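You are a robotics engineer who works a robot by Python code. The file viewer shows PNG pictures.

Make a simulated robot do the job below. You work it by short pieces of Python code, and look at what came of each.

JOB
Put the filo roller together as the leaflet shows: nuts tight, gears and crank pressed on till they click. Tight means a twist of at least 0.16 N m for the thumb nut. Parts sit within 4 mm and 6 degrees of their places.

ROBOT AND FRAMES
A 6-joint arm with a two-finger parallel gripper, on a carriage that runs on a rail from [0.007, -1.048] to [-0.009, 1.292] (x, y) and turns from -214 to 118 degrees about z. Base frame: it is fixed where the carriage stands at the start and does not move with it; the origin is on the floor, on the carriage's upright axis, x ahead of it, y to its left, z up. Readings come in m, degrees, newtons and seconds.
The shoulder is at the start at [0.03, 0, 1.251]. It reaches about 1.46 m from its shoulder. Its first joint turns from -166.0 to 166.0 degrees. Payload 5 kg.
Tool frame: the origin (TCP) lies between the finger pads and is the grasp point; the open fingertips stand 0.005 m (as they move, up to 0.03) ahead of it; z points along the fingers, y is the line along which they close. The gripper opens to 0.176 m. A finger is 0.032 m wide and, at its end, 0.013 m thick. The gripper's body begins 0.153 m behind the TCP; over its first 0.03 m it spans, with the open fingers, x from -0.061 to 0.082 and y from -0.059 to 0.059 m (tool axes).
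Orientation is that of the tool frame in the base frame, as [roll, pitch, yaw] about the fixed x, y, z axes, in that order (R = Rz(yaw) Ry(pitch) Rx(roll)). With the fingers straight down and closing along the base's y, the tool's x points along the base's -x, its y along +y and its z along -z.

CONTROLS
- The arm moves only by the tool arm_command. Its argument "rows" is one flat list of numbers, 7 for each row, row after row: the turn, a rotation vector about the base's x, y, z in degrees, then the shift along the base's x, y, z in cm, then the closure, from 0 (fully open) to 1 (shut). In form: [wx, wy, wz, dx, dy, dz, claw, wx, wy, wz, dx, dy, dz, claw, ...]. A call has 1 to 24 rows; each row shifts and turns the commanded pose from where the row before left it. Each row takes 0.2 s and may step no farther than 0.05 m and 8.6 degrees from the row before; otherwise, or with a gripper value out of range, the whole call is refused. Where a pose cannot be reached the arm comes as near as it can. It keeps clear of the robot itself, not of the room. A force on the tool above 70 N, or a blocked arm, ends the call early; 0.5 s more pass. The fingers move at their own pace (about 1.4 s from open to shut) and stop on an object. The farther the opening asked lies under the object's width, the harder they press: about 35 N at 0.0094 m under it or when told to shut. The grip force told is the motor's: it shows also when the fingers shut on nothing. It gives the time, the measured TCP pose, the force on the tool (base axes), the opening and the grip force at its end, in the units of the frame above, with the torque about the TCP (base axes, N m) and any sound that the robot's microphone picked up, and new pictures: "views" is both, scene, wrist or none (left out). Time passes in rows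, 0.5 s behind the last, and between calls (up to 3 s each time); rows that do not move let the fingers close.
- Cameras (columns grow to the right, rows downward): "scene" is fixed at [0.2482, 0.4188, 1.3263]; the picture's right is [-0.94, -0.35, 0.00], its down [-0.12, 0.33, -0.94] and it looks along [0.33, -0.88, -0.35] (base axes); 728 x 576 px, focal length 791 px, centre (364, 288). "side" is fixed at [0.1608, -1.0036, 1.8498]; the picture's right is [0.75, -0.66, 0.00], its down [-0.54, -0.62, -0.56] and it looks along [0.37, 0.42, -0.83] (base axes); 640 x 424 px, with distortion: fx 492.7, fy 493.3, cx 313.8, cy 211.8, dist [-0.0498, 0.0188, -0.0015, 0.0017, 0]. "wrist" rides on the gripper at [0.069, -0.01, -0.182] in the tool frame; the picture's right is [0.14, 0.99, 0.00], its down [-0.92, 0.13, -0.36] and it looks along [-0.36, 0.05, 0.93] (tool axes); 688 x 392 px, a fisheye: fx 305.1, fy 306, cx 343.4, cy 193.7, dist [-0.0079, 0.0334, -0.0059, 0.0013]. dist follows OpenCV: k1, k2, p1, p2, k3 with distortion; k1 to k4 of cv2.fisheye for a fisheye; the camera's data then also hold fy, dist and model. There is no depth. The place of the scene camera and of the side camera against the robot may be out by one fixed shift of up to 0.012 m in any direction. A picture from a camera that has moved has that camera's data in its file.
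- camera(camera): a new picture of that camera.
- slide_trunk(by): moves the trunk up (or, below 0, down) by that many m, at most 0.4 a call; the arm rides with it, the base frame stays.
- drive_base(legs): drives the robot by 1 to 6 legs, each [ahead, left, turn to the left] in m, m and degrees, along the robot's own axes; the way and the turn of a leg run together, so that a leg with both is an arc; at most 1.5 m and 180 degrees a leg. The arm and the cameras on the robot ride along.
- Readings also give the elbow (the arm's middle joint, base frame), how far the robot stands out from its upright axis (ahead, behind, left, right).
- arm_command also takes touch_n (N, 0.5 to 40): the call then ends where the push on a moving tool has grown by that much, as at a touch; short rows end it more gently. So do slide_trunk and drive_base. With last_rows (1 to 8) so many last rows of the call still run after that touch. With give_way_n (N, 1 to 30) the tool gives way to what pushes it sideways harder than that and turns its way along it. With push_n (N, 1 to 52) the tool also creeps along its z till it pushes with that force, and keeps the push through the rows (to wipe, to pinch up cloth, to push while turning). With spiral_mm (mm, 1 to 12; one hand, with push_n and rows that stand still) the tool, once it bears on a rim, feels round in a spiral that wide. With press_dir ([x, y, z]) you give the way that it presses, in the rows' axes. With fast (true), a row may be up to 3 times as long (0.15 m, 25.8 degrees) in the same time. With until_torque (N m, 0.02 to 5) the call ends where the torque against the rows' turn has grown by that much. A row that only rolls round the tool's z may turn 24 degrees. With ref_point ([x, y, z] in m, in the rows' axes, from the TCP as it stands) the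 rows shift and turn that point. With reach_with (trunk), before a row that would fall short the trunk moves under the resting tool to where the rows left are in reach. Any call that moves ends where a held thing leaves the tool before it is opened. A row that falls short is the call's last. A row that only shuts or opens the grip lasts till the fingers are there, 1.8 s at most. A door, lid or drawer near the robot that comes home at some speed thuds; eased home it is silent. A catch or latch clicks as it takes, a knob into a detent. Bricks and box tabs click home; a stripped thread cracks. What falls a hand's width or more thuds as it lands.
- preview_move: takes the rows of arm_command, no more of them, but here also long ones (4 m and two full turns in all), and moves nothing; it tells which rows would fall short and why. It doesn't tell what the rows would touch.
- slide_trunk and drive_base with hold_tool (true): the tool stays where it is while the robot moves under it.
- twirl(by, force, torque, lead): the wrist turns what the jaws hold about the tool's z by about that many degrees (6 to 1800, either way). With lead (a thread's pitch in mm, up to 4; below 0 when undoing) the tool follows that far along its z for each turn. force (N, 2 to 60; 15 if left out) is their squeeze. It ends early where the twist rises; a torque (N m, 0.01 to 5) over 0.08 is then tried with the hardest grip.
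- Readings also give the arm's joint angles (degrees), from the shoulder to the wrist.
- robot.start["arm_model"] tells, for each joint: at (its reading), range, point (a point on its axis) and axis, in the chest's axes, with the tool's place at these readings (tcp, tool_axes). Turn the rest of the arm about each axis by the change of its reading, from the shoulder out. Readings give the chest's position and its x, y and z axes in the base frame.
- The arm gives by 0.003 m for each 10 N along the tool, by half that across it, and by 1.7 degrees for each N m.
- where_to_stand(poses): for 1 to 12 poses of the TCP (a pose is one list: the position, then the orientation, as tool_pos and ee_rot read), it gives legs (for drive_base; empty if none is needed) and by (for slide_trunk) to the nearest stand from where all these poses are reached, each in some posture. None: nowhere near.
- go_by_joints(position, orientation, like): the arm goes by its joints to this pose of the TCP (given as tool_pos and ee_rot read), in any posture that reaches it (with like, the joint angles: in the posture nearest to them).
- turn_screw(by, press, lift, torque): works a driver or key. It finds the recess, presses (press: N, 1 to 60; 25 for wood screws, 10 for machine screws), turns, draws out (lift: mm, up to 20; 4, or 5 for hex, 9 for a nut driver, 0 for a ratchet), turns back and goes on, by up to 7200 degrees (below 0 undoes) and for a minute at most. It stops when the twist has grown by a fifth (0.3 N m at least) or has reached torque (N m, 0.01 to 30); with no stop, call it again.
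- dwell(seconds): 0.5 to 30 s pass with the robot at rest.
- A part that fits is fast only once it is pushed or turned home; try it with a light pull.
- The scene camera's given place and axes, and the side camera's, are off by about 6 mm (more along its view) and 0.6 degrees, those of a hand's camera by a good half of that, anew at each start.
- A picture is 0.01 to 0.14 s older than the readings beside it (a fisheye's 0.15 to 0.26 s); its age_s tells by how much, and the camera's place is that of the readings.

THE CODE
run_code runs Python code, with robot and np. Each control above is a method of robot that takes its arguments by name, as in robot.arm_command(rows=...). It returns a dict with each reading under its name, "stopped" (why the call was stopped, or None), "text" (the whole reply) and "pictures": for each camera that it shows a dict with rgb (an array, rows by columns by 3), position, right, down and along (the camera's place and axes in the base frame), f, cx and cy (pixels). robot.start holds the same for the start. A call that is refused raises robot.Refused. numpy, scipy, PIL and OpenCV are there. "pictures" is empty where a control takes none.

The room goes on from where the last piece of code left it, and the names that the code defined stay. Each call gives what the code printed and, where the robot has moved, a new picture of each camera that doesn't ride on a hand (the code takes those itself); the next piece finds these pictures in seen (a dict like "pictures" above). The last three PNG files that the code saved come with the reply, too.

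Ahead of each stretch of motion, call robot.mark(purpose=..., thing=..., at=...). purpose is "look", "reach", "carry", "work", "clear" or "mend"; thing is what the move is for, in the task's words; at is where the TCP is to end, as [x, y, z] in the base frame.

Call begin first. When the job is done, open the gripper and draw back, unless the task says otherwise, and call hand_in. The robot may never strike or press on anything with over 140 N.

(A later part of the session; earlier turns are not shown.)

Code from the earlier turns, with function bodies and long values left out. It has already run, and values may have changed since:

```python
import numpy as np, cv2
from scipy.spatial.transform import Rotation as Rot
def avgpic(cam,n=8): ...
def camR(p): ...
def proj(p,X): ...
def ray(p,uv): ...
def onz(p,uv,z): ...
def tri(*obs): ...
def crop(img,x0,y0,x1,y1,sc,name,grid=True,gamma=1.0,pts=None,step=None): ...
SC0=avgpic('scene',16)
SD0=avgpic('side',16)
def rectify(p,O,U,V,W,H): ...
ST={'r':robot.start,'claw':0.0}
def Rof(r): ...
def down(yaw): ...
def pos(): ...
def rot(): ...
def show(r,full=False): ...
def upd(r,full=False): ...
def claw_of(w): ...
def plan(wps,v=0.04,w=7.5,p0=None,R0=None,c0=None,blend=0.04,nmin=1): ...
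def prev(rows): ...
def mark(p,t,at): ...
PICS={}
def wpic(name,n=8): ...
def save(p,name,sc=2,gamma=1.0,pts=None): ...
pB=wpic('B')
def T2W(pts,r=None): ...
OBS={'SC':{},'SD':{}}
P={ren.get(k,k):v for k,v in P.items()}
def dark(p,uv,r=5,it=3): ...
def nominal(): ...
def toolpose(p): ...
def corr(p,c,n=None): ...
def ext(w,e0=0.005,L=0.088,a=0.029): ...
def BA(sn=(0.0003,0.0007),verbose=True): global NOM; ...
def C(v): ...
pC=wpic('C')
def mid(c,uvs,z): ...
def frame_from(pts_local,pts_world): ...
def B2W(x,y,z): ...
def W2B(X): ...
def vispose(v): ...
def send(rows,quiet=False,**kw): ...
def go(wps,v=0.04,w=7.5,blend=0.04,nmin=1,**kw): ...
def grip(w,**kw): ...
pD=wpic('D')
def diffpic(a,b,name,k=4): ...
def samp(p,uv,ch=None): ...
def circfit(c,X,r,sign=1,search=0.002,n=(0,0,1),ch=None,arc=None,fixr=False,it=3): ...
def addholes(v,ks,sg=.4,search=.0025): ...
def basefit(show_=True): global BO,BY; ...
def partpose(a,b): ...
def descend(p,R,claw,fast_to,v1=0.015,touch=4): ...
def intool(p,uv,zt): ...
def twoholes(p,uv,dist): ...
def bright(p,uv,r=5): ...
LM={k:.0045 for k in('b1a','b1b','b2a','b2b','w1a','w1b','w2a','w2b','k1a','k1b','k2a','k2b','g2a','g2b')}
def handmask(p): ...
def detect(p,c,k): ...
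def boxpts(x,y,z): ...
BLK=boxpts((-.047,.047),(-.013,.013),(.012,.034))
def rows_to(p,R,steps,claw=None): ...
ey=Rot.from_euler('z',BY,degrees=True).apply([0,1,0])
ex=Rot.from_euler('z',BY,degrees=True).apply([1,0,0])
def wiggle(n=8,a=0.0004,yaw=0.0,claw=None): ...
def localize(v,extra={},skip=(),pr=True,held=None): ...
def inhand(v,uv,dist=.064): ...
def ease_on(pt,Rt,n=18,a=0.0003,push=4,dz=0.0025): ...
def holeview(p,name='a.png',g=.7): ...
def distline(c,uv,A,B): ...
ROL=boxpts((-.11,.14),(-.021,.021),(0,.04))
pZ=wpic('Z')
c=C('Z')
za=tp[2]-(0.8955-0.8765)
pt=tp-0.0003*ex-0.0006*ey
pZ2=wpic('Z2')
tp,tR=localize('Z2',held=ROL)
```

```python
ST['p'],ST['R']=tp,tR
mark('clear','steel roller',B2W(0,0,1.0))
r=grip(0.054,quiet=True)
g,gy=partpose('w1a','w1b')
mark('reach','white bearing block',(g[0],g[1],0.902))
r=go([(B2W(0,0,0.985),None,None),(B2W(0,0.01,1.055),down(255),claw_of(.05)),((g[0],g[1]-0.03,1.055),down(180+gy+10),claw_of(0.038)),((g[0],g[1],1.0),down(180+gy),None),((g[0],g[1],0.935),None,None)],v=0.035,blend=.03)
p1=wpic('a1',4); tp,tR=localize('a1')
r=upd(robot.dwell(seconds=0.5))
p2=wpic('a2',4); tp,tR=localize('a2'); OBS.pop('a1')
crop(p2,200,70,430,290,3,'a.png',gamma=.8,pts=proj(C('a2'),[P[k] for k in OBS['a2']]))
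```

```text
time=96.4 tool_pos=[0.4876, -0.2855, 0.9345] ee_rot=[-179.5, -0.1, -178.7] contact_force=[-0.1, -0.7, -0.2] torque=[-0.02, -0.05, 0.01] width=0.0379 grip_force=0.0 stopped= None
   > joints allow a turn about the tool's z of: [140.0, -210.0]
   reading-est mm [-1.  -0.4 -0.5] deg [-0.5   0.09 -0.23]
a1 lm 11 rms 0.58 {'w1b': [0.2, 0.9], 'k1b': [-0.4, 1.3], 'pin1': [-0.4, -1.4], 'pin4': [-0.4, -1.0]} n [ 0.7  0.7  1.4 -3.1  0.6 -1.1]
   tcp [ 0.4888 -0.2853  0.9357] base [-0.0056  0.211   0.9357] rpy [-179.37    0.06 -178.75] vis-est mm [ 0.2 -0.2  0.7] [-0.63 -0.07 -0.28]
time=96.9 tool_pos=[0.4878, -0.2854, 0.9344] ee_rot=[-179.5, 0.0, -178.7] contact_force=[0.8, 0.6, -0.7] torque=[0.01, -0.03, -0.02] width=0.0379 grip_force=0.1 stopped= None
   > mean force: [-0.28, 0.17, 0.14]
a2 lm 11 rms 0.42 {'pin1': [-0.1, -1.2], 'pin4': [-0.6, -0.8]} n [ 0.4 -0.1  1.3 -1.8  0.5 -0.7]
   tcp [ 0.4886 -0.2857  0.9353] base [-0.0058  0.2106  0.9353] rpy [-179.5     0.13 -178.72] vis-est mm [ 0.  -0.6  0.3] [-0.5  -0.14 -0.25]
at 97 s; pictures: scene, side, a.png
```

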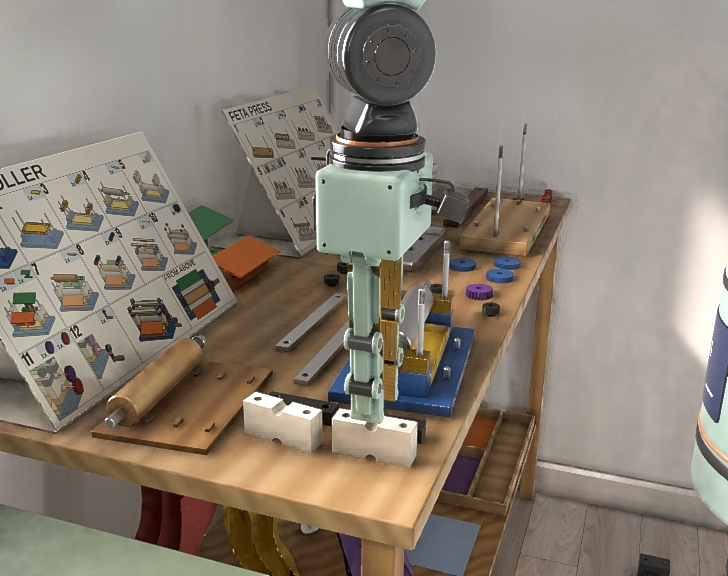

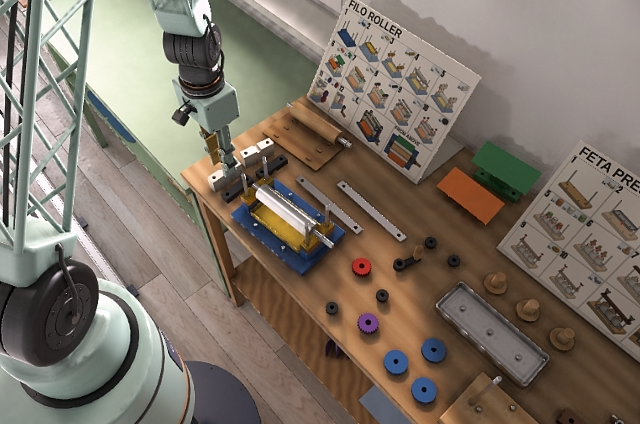

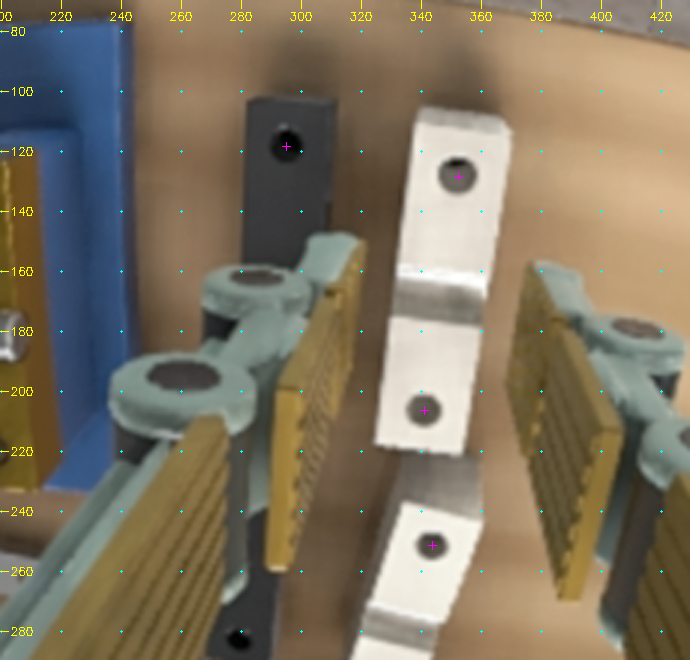

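```python
def wpic(name,n=6):
    robot.camera(camera='wrist'); robot.camera(camera='wrist')
    p=avgpic('wrist',n); p['tp']=pos(); p['tR']=rot(); p['w']=ST['r']['width']; PICS[name]=p; return p
def sync(tp,tR,k=0.65):
    ST['p']=tp.copy(); ST['R']=Rot.from_rotvec(k*(tR*ST['R'].inv()).as_rotvec())*ST['R']
sync(tp,tR)
r=descend((g[0],g[1],0.902),down(180+gy),claw_of(0.038),0.03)
assert not r['stopped']
r=grip(0.0); assert 0.021<r['width']<0.026
LM.pop('w1a');LM.pop('w1b')
pa3=wpic('a3',4); WB=boxpts((-.047,.047),(-.013,.013),(.010,.053)); tp,tR=localize('a3',held=WB)
mark('carry','white bearing block',B2W(0,0.095,0.9685))
r=go([((g[0],g[1],0.96),None,None),(B2W(0.0008,0.17,1.075),down(186.15),None),(B2W(0.0008,0.0948,1.078),None,None),(B2W(0.0008,0.0948,1.056),None,None)],v=0.03,blend=.03)
pa4=wpic('a4'); tp,tR=localize('a4',held=WB)
def whiteholes(v,guess=[(352.5,137),(339,226)],r=.0046):
    p=PICS[v]; c=C(v); tp,tR=vispose(v); h=twoholes(p,guess,.064); out=[]
    for x in h:
        X,rr,e=circfit(c,tp+tR.apply(x),r,search=.002); out.append(proj(c,X)[0]); print('   hole',out[-1].round(2),round(rr*1000,2),round(e,2))
    return inhand(v,out)
h=whiteholes('a3'); h=whiteholes('a4')
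holeview(pa4); crop(avgpic('scene',4),335,235,455,320,8,'b.png')
```

```text
time=98.9 tool_pos=[0.4894, -0.2864, 0.9021] ee_rot=[-179.9, -0.2, -178.7] contact_force=[0.6, -0.2, 0.3] torque=[-0.02, -0.01, -0.01] width=0.0379 grip_force=0.0 stopped= None
   > joints allow a turn about the tool's z of: [160.0, -220.0]
   reading-est mm [ 0.8 -1.3  0.1] deg [-0.1   0.2  -0.23]
time=99.7 tool_pos=[0.4895, -0.2864, 0.902] ee_rot=[-179.8, -0.3, -178.7] contact_force=[1.3, -0.1, 0.4] torque=[0.0, 0.05, 0.04] width=0.0241 grip_force=34.8 stopped= None
   > mean force: [0.13, -0.29, 0.28]
   > joints allow a turn about the tool's z of: [160.0, -220.0]
   reading-est mm [ 0.9 -1.3  0. ] deg [-0.21  0.29 -0.23]
a3 lm 7 rms 0.36 {'pin4': [-0.5, -0.9]} n [-0.5 -0.6  0.8 -2.8  0.5  0.2]
   tcp [ 0.489  -0.2855  0.9018] base [-0.0054  0.2107  0.9018] rpy [-179.86   -0.26 -178.67] vis-est mm [ 0.4 -0.3 -0.2] [-0.15  0.26 -0.19]
time=102.4 tool_pos=[0.5069, -0.3998, 1.057] ee_rot=[-179.8, -0.1, -174.1] contact_force=[0.6, -0.1, 0.0] torque=[0.0, -0.04, -0.02] width=0.0241 grip_force=34.3 stopped= None
   > joints allow a turn about the tool's z of: [160.0, -180.0]
   reading-est mm [-0.7  0.3  1. ] deg [-0.21  0.08 -0.25]
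a4 lm 16 rms 0.27 {} n [ 0.5 -0.   0.1 -0.3  1.  -1.7]
   tcp [ 0.5076 -0.3996  1.0558] base [0.0009 0.0953 1.0558] rpy [-179.8    -0.11 -174.19] vis-est mm [ 0.1  0.5 -0.2] [-0.21  0.09 -0.34]
   hole [352.33 135.98] 4.7 0.05
   hole [338.88 225.15] 4.76 0.06
a3 holes tool [[0.0328, -0.0001, 0.0103], [-0.0312, -0.0002, 0.0103]] centre base [-0.0063  0.2106  0.8914] yaw rel -4.87
   hole [352.42 136.03] 4.66 0.09
   hole [338.98 225.23] 4.69 0.1
a4 holes tool [[0.0328, -0.0001, 0.0102], [-0.0312, -0.0001, 0.0102]] centre base [0.0001 0.0952 1.0456] yaw rel -0.38
at 102 s; pictures: scene, side, a.png, b.png
```

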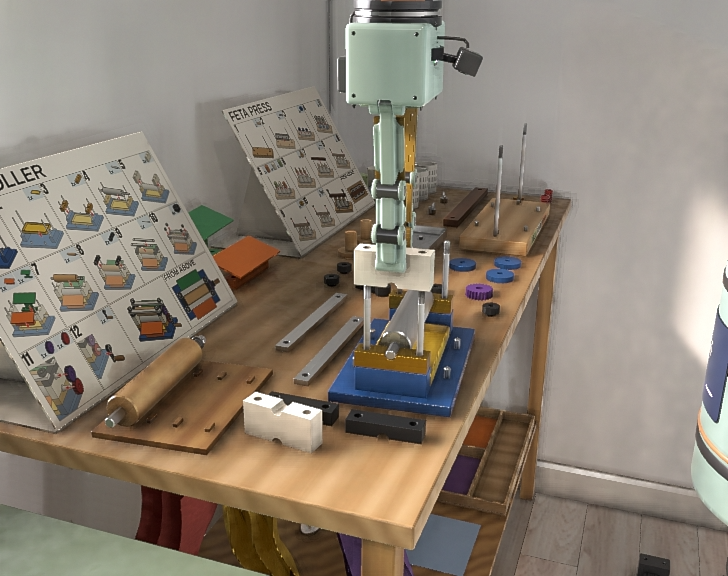

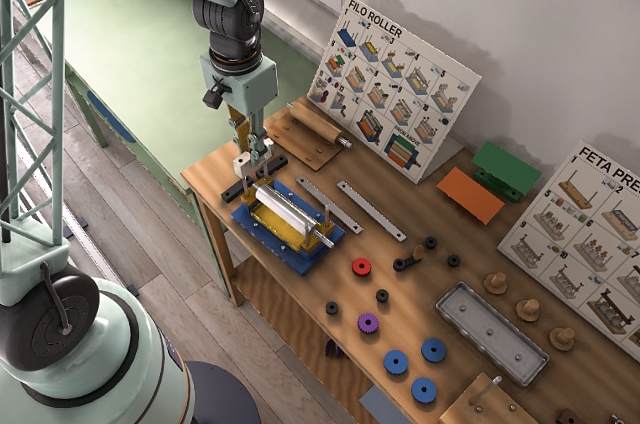

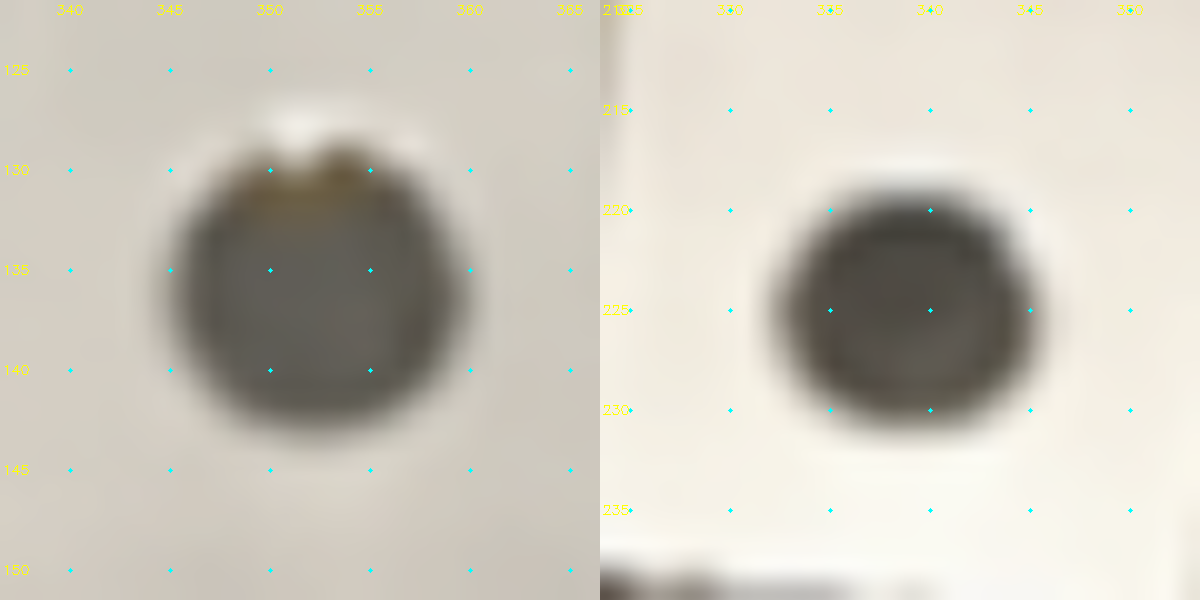

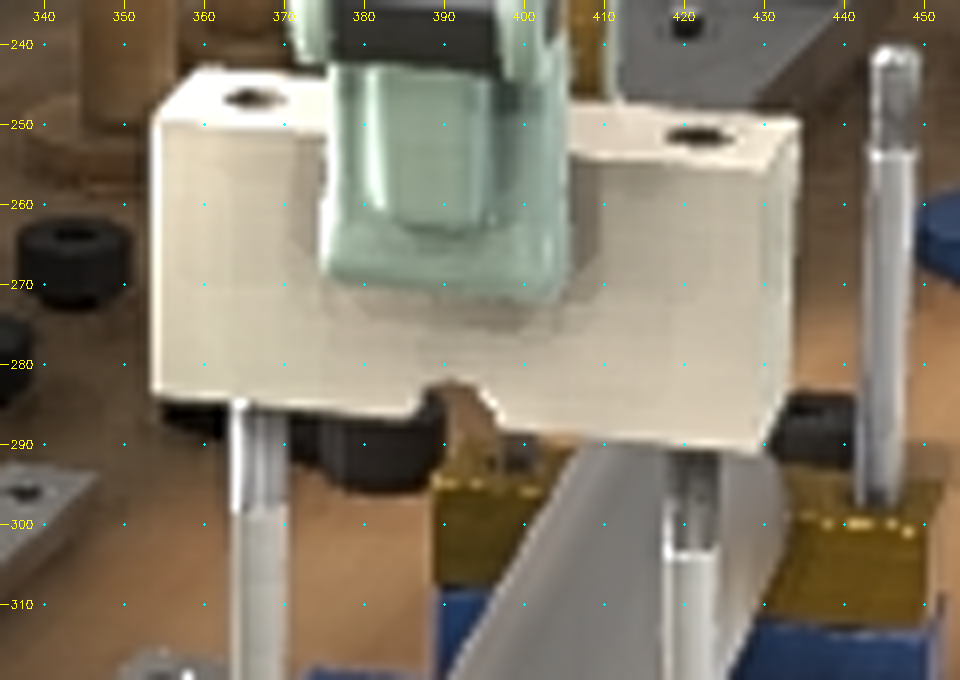

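```python
sync(tp,tR,1.0)
d=100*(0.0004*ex-0.0002*ey)
r=send([[0,0,0.25,d[0],d[1],-0.2,1.0]],quiet=True)
r=send([[0,0,0,0,0,0,1.0]]*2,push_n=6,spiral_mm=2,press_dir=[0,0,-1])
```

```text
time=107.4 tool_pos=[0.5074, -0.4005, 1.037] ee_rot=[179.9, -0.3, -174.1] contact_force=[-0.7, -0.8, 0.7] torque=[-0.03, 0.02, 0.0] width=0.0241 grip_force=34.5 stopped= stopped in row 2: it sank and bears again, or is held from two sides; the commanded pose is now the measured one
   > mean force: [-0.47, -0.08, 1.45]
   > joints allow a turn about the tool's z of: [160.0, -180.0]
   > the tool went since the first touch: [-0.0009, -0.0002, -0.018]
   > stopped in row 2: it sank and bears again, or is held from two sides; the commanded pose is now the measured one
   reading-est mm [0. 0. 0.] deg [0. 0. 0.]
at 107 s; pictures: scene, side
```

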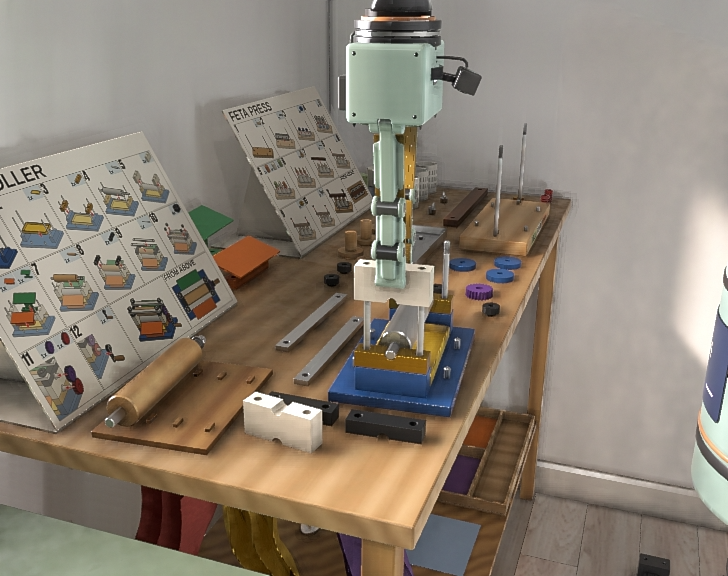

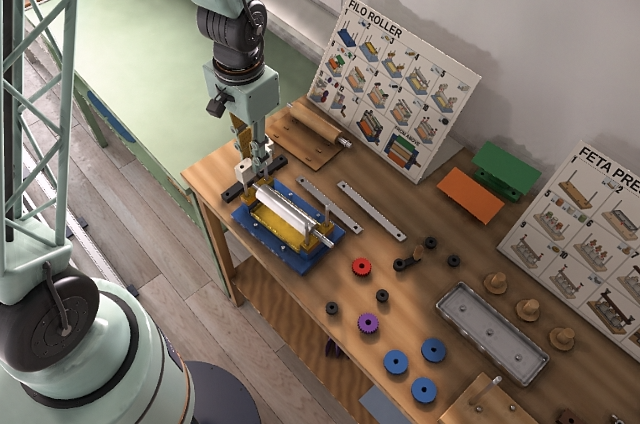

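```python
pa5=wpic('a5'); tp,tR=localize('a5',held=WB); h=whiteholes('a5'); OBS.pop('a5')
hb=h.copy(); hb[:,2]+=0.041; print('bottom',W2B(tp+tR.apply(hb)))
crop(avgpic('scene',4),335,245,455,330,8,'b.png')
```

```text
a5 lm 15 rms 0.28 {} n [ 0.6 -0.2  0.3 -0.6 -0.3 -0.2]
   tcp [ 0.5086 -0.4003  1.036 ] base [0.0018 0.0944 1.036 ] rpy [ 179.84   -0.3  -174.17] vis-est mm [ 1.2  0.2 -1. ] [ 0.06  0.01 -0.07]
   hole [352.32 135.95] 4.66 0.09
   hole [338.94 225.19] 4.71 0.1
a5 holes tool [[0.0329, -0.0001, 0.0102], [-0.0311, -0.0001, 0.0102]] centre base [0.0008 0.0943 1.0258] yaw rel -0.32
bottom [[-0.0314  0.0946  0.985 ]
 [ 0.0326  0.0943  0.9847]]
at 107 s; pictures: b.png
```

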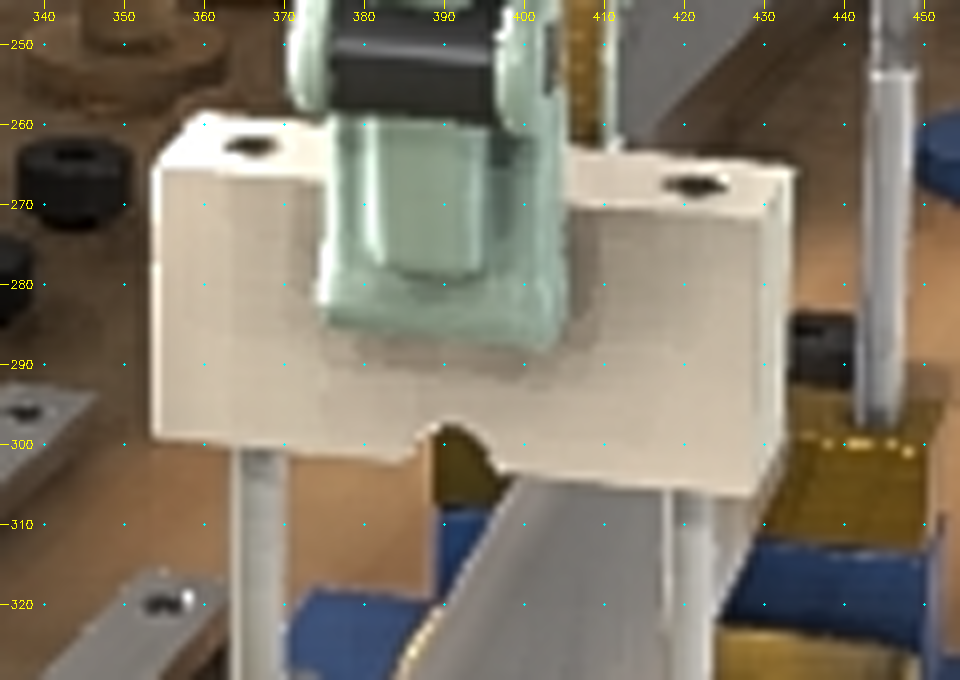

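```python
sync(tp,tR,1.0)
def slide(dx,dy,dyaw,zend,touch=6,lift=0.0012,slow=5,big=0.007):
    d=100*(dx*ex+dy*ey); cl=ST['claw']; rows=[[0,0,dyaw,d[0],d[1],100*lift,cl]]
    left=ST['p'][2]+lift-zend; steps=[.001]*slow+[.003]; left-=sum(steps)+.008
    n=max(0,int(np.ceil(left/big))); steps+=([left/n]*n if n else [])+[.003,.0025,.0025]
    return send(rows+[[0,0,0,0,0,-100*s,cl] for s in steps],touch_n=touch)
r=slide(0.0001,0.0004,0.3,0.964)
```

```text
time=109.0 tool_pos=[0.5075, -0.4004, 1.037] ee_rot=[179.7, -0.4, -174.0] contact_force=[0.1, -0.4, 0.6] torque=[0.0, 0.01, -0.01] width=0.0241 grip_force=34.5 stopped= stopped in row 5: the force on the tool changed by as much as was asked; the commanded pose now lies on the row's line, as far along as the tool got
   > joints allow a turn about the tool's z of: [160.0, -180.0]
   > stopped in row 5: the force on the tool changed by as much as was asked; the commanded pose now lies on the row's line, as far along as the tool got
   reading-est mm [0. 0. 0.] deg [0. 0. 0.]
at 109 s; pictures: scene, side
```

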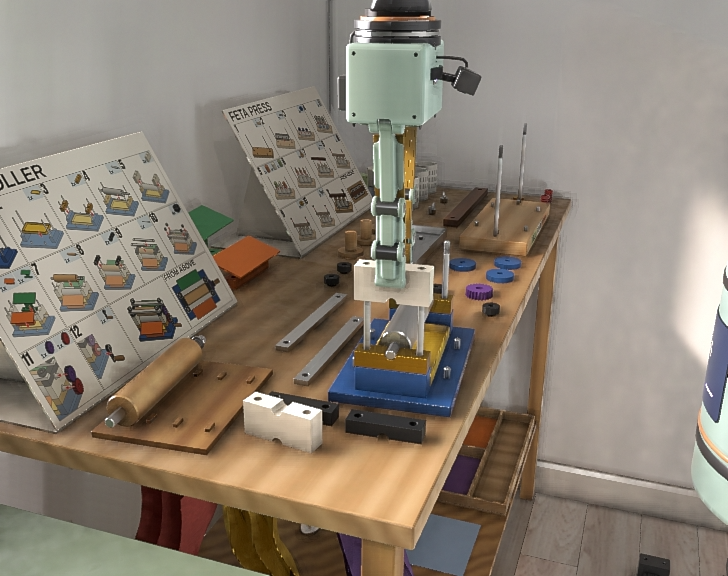

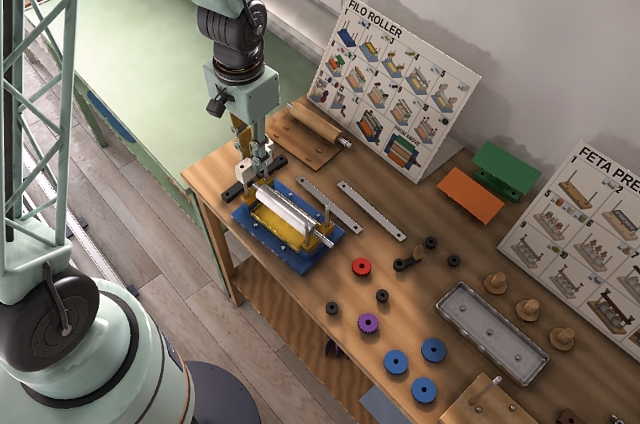

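```python
pa6=wpic('a6'); tp,tR=localize('a6',held=WB); h=whiteholes('a6'); OBS.pop('a6')
hb=h.copy(); hb[:,2]+=0.041; print('bottom',W2B(tp+tR.apply(hb)))
for v,uv in(('N',[(351.7,138),(338.8,225.2)]),('P',[(351.7,136.5),(338.7,226)]),('U',[(352.3,136.4),(339,224.7)])):
    localize(v,held=BLK,pr=False); OBS.pop(v); inhand(v,uv)
holeview(pa6)
crop(pa6,300,80,400,150,10,'b.png',gamma=.8,pts=proj(C('a6'),[B2W(-.0312,.0948,z) for z in(.9168,.94,.96,.985)]))
```

```text
a6 lm 15 rms 0.29 {'pin4': [0.1, -0.8]} n [ 0.5 -0.1  0.5 -1.4 -0.4 -0.3]
   tcp [ 0.5086 -0.4004  1.0363] base [0.0018 0.0943 1.0363] rpy [ 179.83   -0.28 -174.15] vis-est mm [ 1.1 -0.  -0.7] [-0.12 -0.13 -0.15]
   hole [352.34 135.95] 4.67 0.05
   hole [338.96 225.19] 4.7 0.11
a6 holes tool [[0.0329, -0.0001, 0.0102], [-0.0311, -0.0001, 0.0102]] centre base [0.0009 0.0943 1.0261] yaw rel -0.31
bottom [[-0.0313  0.0945  0.9852]
 [ 0.0327  0.0942  0.9849]]
N holes tool [[0.0307, -0.0001, 0.0143], [-0.0333, -0.0, 0.0143]] centre base [0.0006 0.0957 1.0029] yaw rel -0.12
P holes tool [[0.0326, -0.0005, 0.0094], [-0.0314, -0.0003, 0.0094]] centre base [0.     0.0943 1.0079] yaw rel 0.49
U holes tool [[0.0322, 0.0, 0.0123], [-0.0318, -0.0, 0.0123]] centre base [ 0.001  -0.0955  1.0024] yaw rel 0.15
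at 109 s; pictures: a.png, b.png
```

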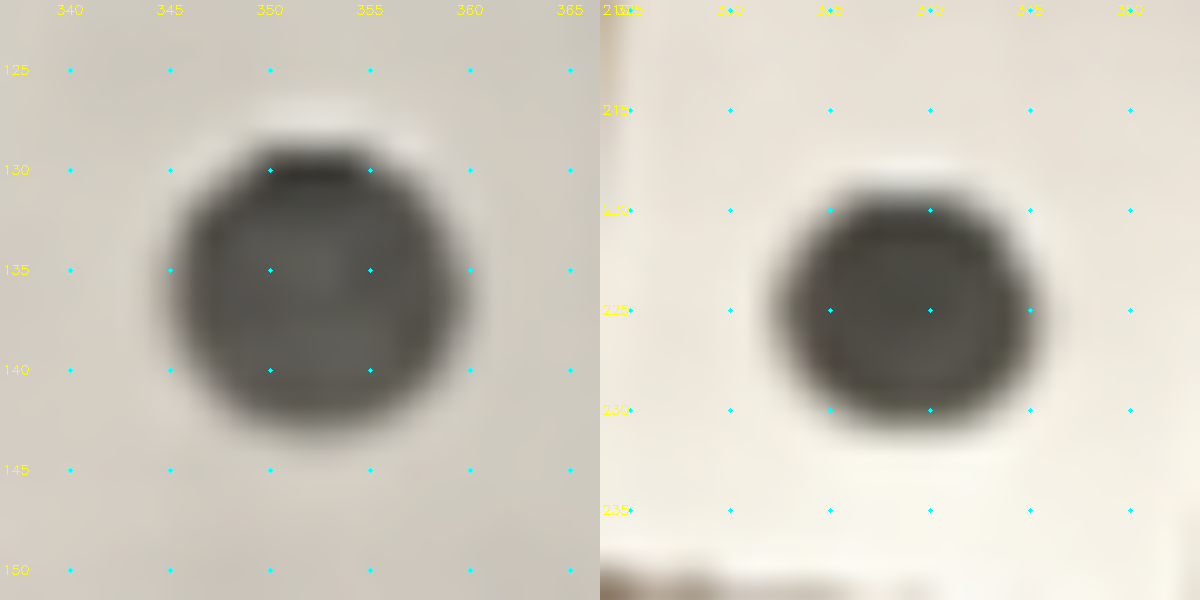

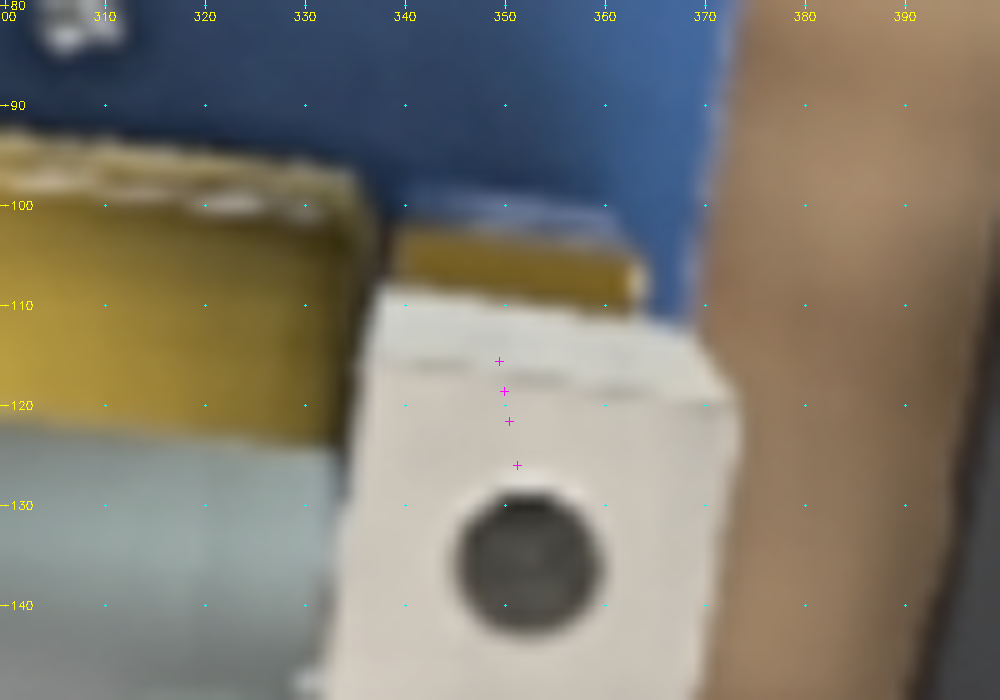

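```python
r=send([[0,0,0,0,0,0,1.0]]*2,push_n=6,spiral_mm=2,press_dir=[0,0,-1])
pa7=wpic('a7'); tp,tR=localize('a7',held=WB); h=whiteholes('a7'); OBS.pop('a7')
```

```text
time=119.7 tool_pos=[0.5073, -0.3998, 0.9749] ee_rot=[179.9, -1.4, -173.5] contact_force=[0.2, -0.1, -1.3] torque=[-0.01, 0.05, -0.03] width=0.0241 grip_force=34.7 stopped= None
   > mean force: [-0.21, 0.09, 0.63]
   > joints allow a turn about the tool's z of: [160.0, -180.0]
   > the tool went since the first touch: [-0.0008, 0.0005, -0.0616]
   reading-est mm [0. 0. 0.] deg [0. 0. 0.]
a7 lm 11 rms 0.39 {'pin4': [0.3, -1.3]} n [ 0.3 -0.4 -0.1 -0.7 -0.1 -1. ]
   tcp [ 0.5079 -0.3999  0.9751] base [0.0012 0.0949 0.9751] rpy [ 179.87   -1.39 -173.61] vis-est mm [ 0.6 -0.1  0.2] [ 0.04 -0.01 -0.11]
   hole [352.63 136.58] 5.15 0.07
   hole [338.69 225.61] 5.11 0.09
a7 holes tool [[0.0325, 0.0001, 0.0102], [-0.0315, -0.0003, 0.0102]] centre base [0.0005 0.0949 0.9649] yaw rel -0.11
at 120 s; pictures: scene, side
```

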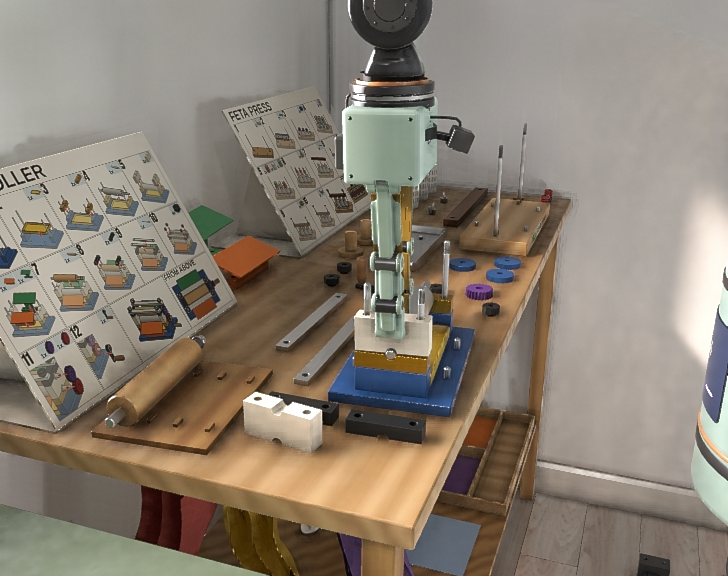

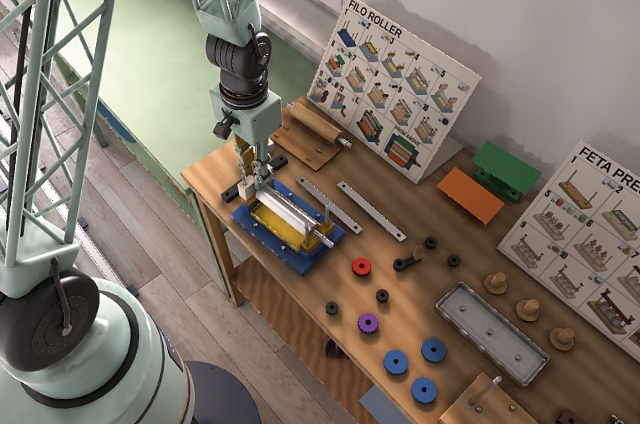

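```python
sync(tp,tR,1.0)
w=-1.0*ey; d=-100*0.0005*ex
r=send([[w[0],w[1],0,d[0],d[1],-0.2,1.0]]+[[0,0,0,0,0,-0.15,1.0]]*6,touch_n=6)
pa8=wpic('a8'); tp,tR=localize('a8',held=WB)
crop(avgpic('scene',4),335,290,455,380,8,'b.png')
```

```text
time=121.0 tool_pos=[0.5068, -0.3997, 0.971] ee_rot=[-179.9, -0.3, -173.6] contact_force=[0.2, -0.3, -0.8] torque=[0.02, 0.03, -0.01] width=0.0241 grip_force=34.6 stopped= stopped in row 4: the force on the tool changed by as much as was asked; the commanded pose now lies on the row's line, as far along as the tool got
   > joints allow a turn about the tool's z of: [160.0, -180.0]
   > stopped in row 4: the force on the tool changed by as much as was asked; the commanded pose now lies on the row's line, as far along as the tool got
   reading-est mm [0. 0. 0.] deg [0. 0. 0.]
a8 lm 12 rms 0.4 {'pin2': [-1.1, 0.4], 'pin4': [0.4, -1.1]} n [-0.2 -0.6  1.1 -1.9  0.5 -0.8]
   tcp [ 0.5077 -0.3994  0.9719] base [0.001  0.0955 0.9719] rpy [-179.84   -0.25 -173.57] vis-est mm [0.9 0.3 0.9] [-0.05 -0.05  0.03]
at 121 s; pictures: scene, side, b.png
```

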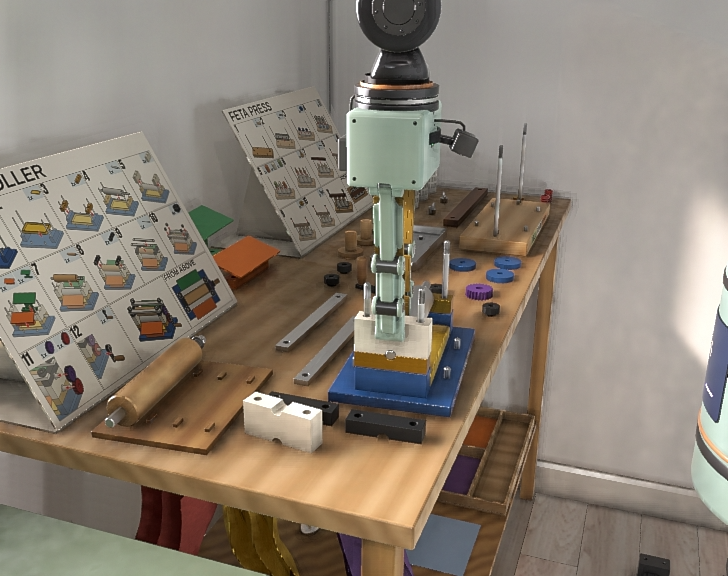

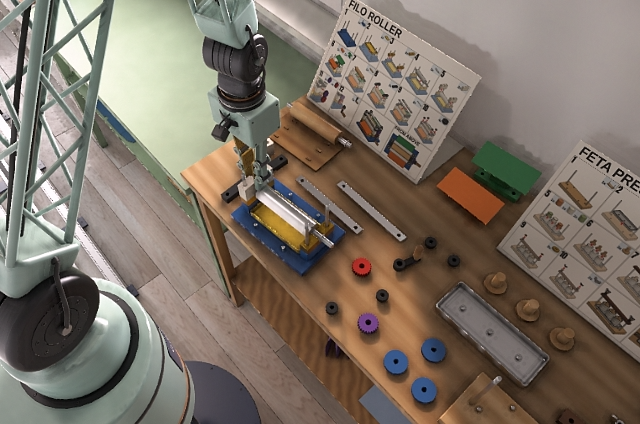

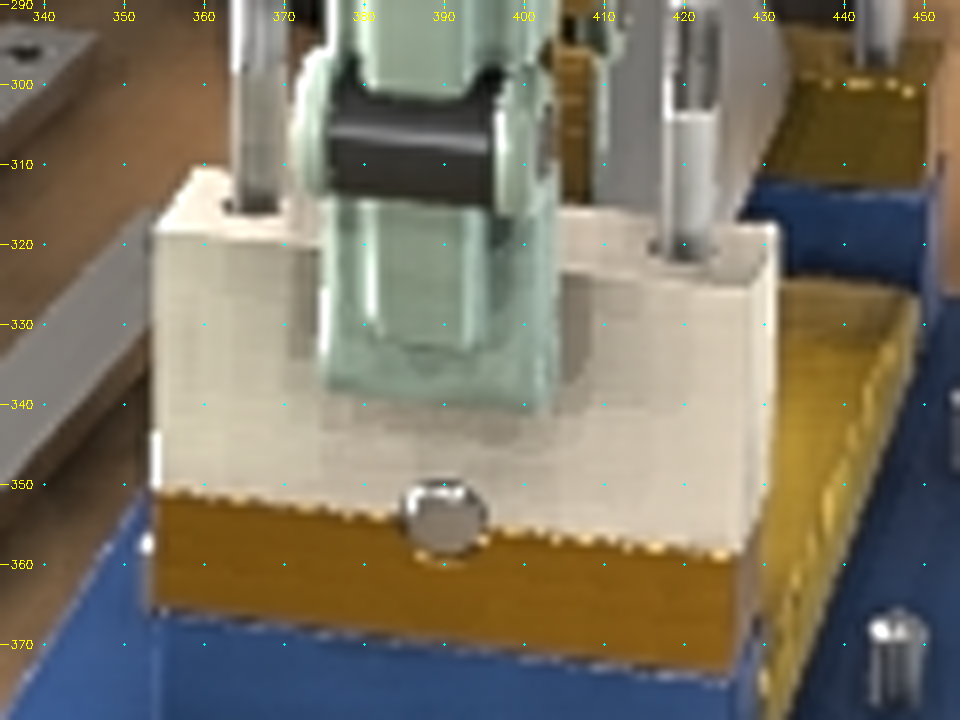

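```python
sync(tp,tR,1.0)
mark('clear','white bearing block',B2W(0,0.095,1.04))
r=grip(0.038,quiet=True)
g,gy=partpose('w2a','w2b')
mark('reach','second white bearing block',(g[0],g[1],0.902))
r=go([(B2W(0.001,0.095,1.055),down(186),None),((g[0],g[1],1.02),down(180+gy),None),((g[0],g[1],0.935),None,None)],v=0.035,blend=.02)
p=wpic('b1',4); tp,tR=localize('b1'); assert 'w2b' in OBS['b1'] and 'w2a' in OBS['b1']
sync(tp,tR)
r=descend((g[0],g[1],0.902),down(180+gy),claw_of(0.038),0.03)
assert not r['stopped']
r=grip(0.0); assert 0.021<r['width']<0.026
LM.pop('w2a');LM.pop('w2b')
p=wpic('b2',4); tp,tR=localize('b2',held=WB); h=whiteholes('b2'); hx=h[:,0].mean()
mark('carry','second white bearing block',B2W(0,-0.095,0.970))
r=go([((g[0],g[1],0.98),None,None),(B2W(0.085,0.16,1.08),down(179),None),(B2W(0.0007+hx,-0.0947,1.08),down(186.25),None),(B2W(0.0007+hx,-0.0947,1.056),None,None)],v=0.035,blend=.03)
p=wpic('b3'); tp,tR=localize('b3',held=WB); h=whiteholes('b3')
hb=h.copy(); hb[:,2]+=0.041; print('bottom',W2B(tp+tR.apply(hb)))
```

```text
time=124.1 tool_pos=[0.5932, -0.2779, 0.9337] ee_rot=[179.7, -0.1, 172.6] contact_force=[0.5, -0.1, -1.3] torque=[0.0, 0.0, 0.0] width=0.0378 grip_force=0.1 stopped= None
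   > joints allow a turn about the tool's z of: [140.0, -200.0]
   reading-est mm [-1.5  1.4 -1.3] deg [ 0.31  0.06 -0.14]
b1 lm 12 rms 0.24 {} n [ 0.4  0.1  3.5 -3.2  0.1 -1.2]
   tcp [ 0.5941 -0.2783  0.938 ] base [0.0999 0.2066 0.938 ] rpy [179.93  -0.25 172.57] vis-est mm [-0.6  1.   3. ] [ 0.1   0.24 -0.17]
time=126.7 tool_pos=[0.5942, -0.2798, 0.8989] ee_rot=[179.8, -0.1, 172.7] contact_force=[0.4, 0.5, 1.5] torque=[-0.02, 0.0, 0.02] width=0.0378 grip_force=0.0 stopped= None
   > joints allow a turn about the tool's z of: [140.0, -200.0]
   reading-est mm [-0.5 -0.5 -3.1] deg [ 0.21  0.07 -0.04]
time=127.4 tool_pos=[0.5941, -0.2797, 0.8992] ee_rot=[179.8, -0.1, 172.7] contact_force=[0.2, 0.0, 0.7] torque=[0.0, 0.0, 0.03] width=0.0241 grip_force=34.9 stopped= None
   > mean force: [0.18, 0.27, 0.23]
   > joints allow a turn about the tool's z of: [140.0, -200.0]
   reading-est mm [-0.6 -0.4 -2.8] deg [ 0.21  0.07 -0.04]
b2 lm 8 rms 0.27 {} n [ 1.  -0.3  0.7 -0.9 -0.  -1.3]
   tcp [ 0.5948 -0.2798  0.9   ] base [0.1004 0.205  0.9   ] rpy [179.78  -0.04 172.66] vis-est mm [ 0.1 -0.6 -2. ] [ 0.22  0.01 -0.08]
   hole [352.56 137.13] 4.78 0.08
   hole [338.84 226.99] 4.77 0.1
b2 holes tool [[0.0325, 0.0, 0.0081], [-0.0315, -0.0001, 0.0081]] centre base [0.0999 0.2051 0.8919] yaw rel -13.62
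time=130.9 tool_pos=[0.528, -0.5883, 1.053] ee_rot=[-180.0, 0.2, -173.6] contact_force=[-0.8, -0.2, -0.8] torque=[-0.06, -0.06, -0.01] width=0.0241 grip_force=34.4 stopped= None
   > joints allow a turn about the tool's z of: [180.0, -160.0]
   reading-est mm [-0.3  0.1 -3. ] deg [ 0.02 -0.2   0.15]
b3 lm 14 rms 0.33 {'k1b': [-0.2, 1.1]} n [ 0.4 -1.1 -0.6  0.9 -0.5 -3.5]
   tcp [ 0.5292 -0.5886  1.0534] base [ 0.0021 -0.0949  1.0534] rpy [ 179.94    0.31 -173.72] vis-est mm [ 0.9 -0.1 -2.6] [ 0.09 -0.3   0.03]
   hole [352.68 137.18] 4.84 0.07
   hole [338.86 226.86] 4.78 0.1
b3 holes tool [[0.0324, 0.0001, 0.0085], [-0.0316, -0.0001, 0.0085]] centre base [ 0.0017 -0.0949  1.0449] yaw rel -0.08
bottom [[-0.0301 -0.0948  1.0037]
 [ 0.0339 -0.0949  1.0041]]
at 131 s; pictures: scene, side
```

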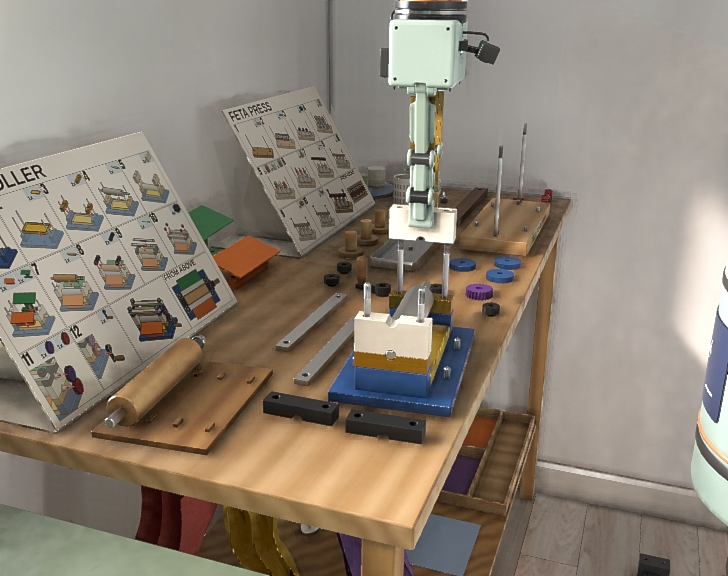

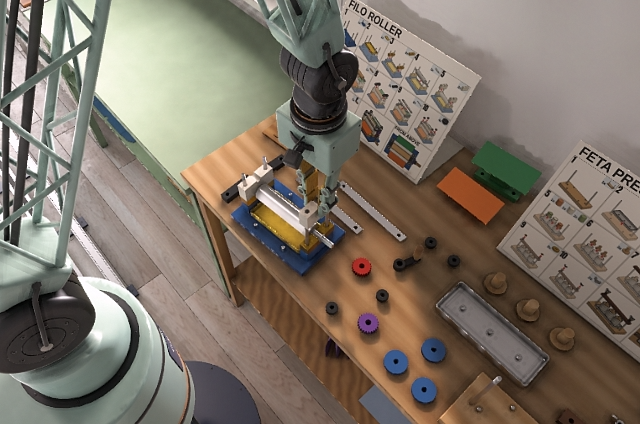

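```python
OBS.pop('b1'); 
r=upd(robot.dwell(seconds=0.5))
p=wpic('b3'); tp,tR=localize('b3',held=WB); h=whiteholes('b3')
hb=h.copy(); hb[:,2]+=0.041; print('bottom',W2B(tp+tR.apply(hb)))
```

```text
time=131.4 tool_pos=[0.5279, -0.5901, 1.0531] ee_rot=[179.9, 0.3, -173.7] contact_force=[1.2, -0.2, -0.4] torque=[-0.02, 0.01, 0.0] width=0.0241 grip_force=35.0 stopped= None
   > mean force: [0.29, 0.65, -0.18]
b3 lm 14 rms 0.26 {} n [ 1.8  0.1 -0.4 -4.7 -0.8 -0.1]
   tcp [ 0.5294 -0.5892  1.0528] base [ 0.0023 -0.0955  1.0528] rpy [-179.97    0.37 -173.67] vis-est mm [ 1.1 -0.7 -3.2] [ 0.01 -0.37  0.07]
   hole [352.69 137.16] 4.84 0.06
   hole [338.86 226.85] 4.79 0.1
b3 holes tool [[0.0325, 0.0001, 0.0085], [-0.0315, -0.0001, 0.0085]] centre base [ 0.0018 -0.0955  1.0443] yaw rel -0.03
bottom [[-0.0299 -0.0955  1.0031]
 [ 0.0341 -0.0956  1.0035]]
at 131 s; pictures: scene, side
```

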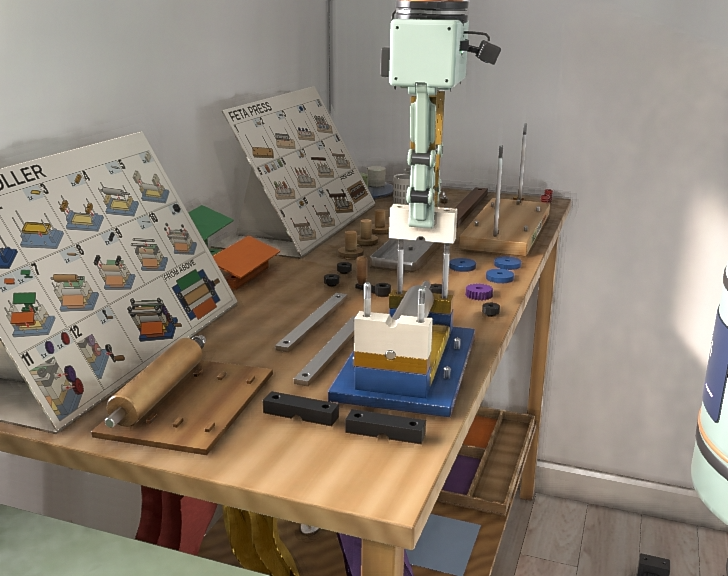

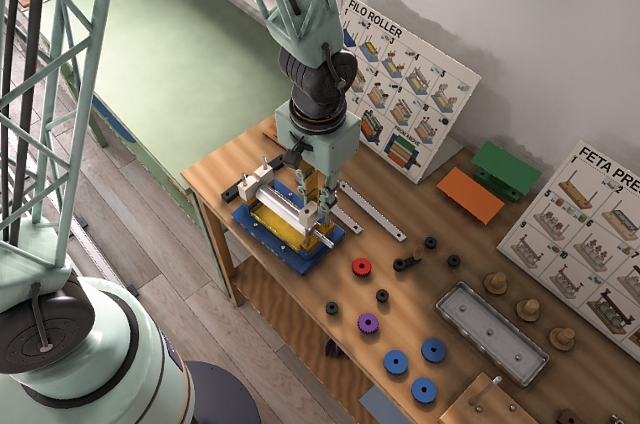

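```python
sync(tp,tR,1.0)
def insert(dx,dy,w,gap,travel,touch=6):
    """gap: air under the part; travel: way from the stud tips to the seat"""
    d=100*(dx*ex+dy*ey); cl=ST['claw']
    steps=[max(gap-.001,0)/2]*2+[.001]*3+[.0035]*3+[.0012]*4; left=gap+travel+.004-sum(steps)-.008
    if left>0:
        n=min(24-len(steps)-4,int(np.ceil(left/.006))); steps+=[left/n]*n+[.003,.0025,.0025]
    else: steps+=[.002]*int(np.ceil((left+.008)/.002))
    return send([[w[0],w[1],w[2],d[0],d[1],0,cl]]+[[0,0,0,0,0,-100*s,cl] for s in steps],touch_n=touch)
r=insert(-0.001,0.0008,0.35*ey+[0,0,0.1],0.003,0.082)
```

```text
time=137.4 tool_pos=[0.5266, -0.5881, 0.9688] ee_rot=[180.0, -0.1, -173.5] contact_force=[-0.3, 0.2, -0.3] torque=[-0.01, 0.05, 0.01] width=0.0241 grip_force=34.4 stopped= stopped in row 24: the force on the tool changed by as much as was asked; the commanded pose now lies on the row's line, as far along as the tool got
   > joints allow a turn about the tool's z of: [190.0, -160.0]
   > stopped in row 24: the force on the tool changed by as much as was asked; the commanded pose now lies on the row's line, as far along as the tool got
   reading-est mm [0. 0. 0.] deg [0. 0. 0.]
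at 137 s; pictures: scene, side
```

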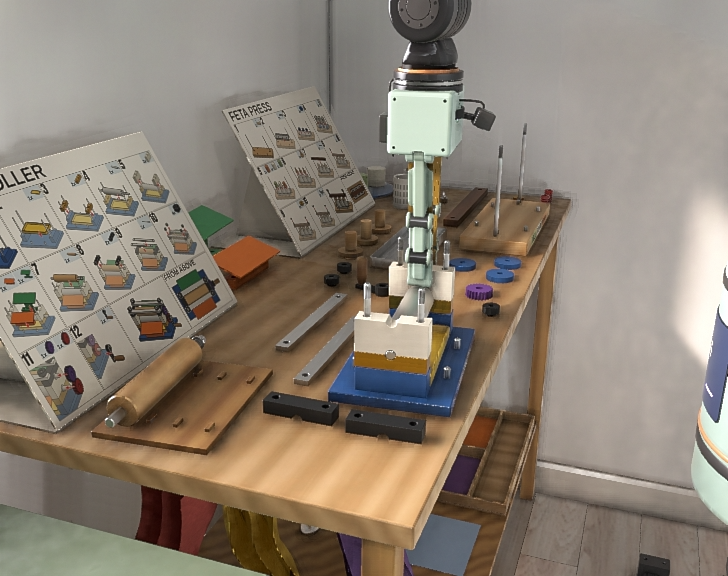

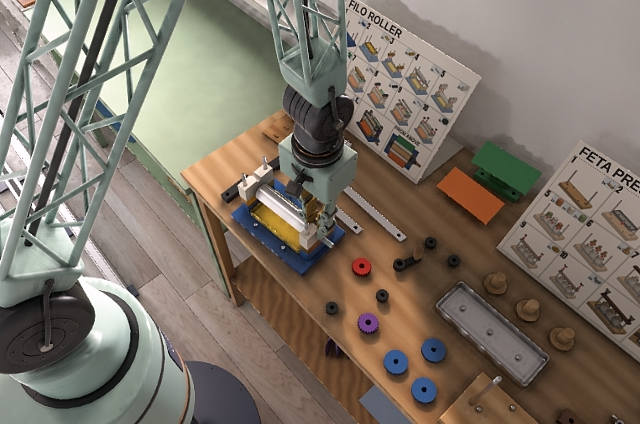

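```python
p=wpic('b4'); tp,tR=localize('b4',held=WB); sync(tp,tR,1.0)
crop(SD0,425,125,560,235,10,'a.png',gamma=.6); crop(SC0,180,195,290,295,12,'b.png',gamma=.55)
crop(np.hstack([pC['rgb'][0:140,40:280],pD['rgb'][0:140,20:260]]),0,0,480,140,3,'c.png',gamma=.6,grid=False)
print('wall',onz(C('C'),[(113,85),(113,126)],.8503),onz(C('D'),[(82,80),(83,136)],.8503),onz(C('SD'),[(465,147),(540,197)],.8503))
print('gh+',tri((C('C'),dark(pC,(144.5,39),6)),(C('D'),dark(pD,(109,36),7)),(C('SD'),dark(SD0,(481.8,173.2),3)),(C('B'),dark(pB,(99,18.5),4))))
print('gh-',tri((C('SD'),dark(SD0,(513.2,193),3)),(C('SC'),(211.7,251))))
```

```text
b4 lm 13 rms 0.27 {'k1b': [-0.3, 0.9]} n [ 0.6  1.  -0.4 -4.2  0.1 -1.8]
   tcp [ 0.5283 -0.5883  0.9695] base [ 0.0012 -0.0945  0.9695] rpy [-179.78   -0.09 -173.68] vis-est mm [ 1.7 -0.2  0.7] [-0.21 -0.03 -0.18]
wall [[ 1.0325 -0.6587  0.8503]
 [ 1.0316 -0.6133  0.8503]] [[ 1.0274 -0.6687  0.8503]
 [ 1.0274 -0.6156  0.8503]] [[ 1.0323 -0.6174  0.8503]
 [ 1.0446 -0.8471  0.8503]]
gh+ (array([ 0.9842, -0.7072,  0.8617]), [array([0.2, 0.2]), array([-0.9,  0.1]), array([-0.1,  0.3]), array([-0.1, -0. ])])
gh- (array([ 0.9914, -0.7978,  0.8644]), [array([-0.1,  0.2]), array([-0.3, -0.2])])
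at 137 s; pictures: a.png, b.png, c.png
```

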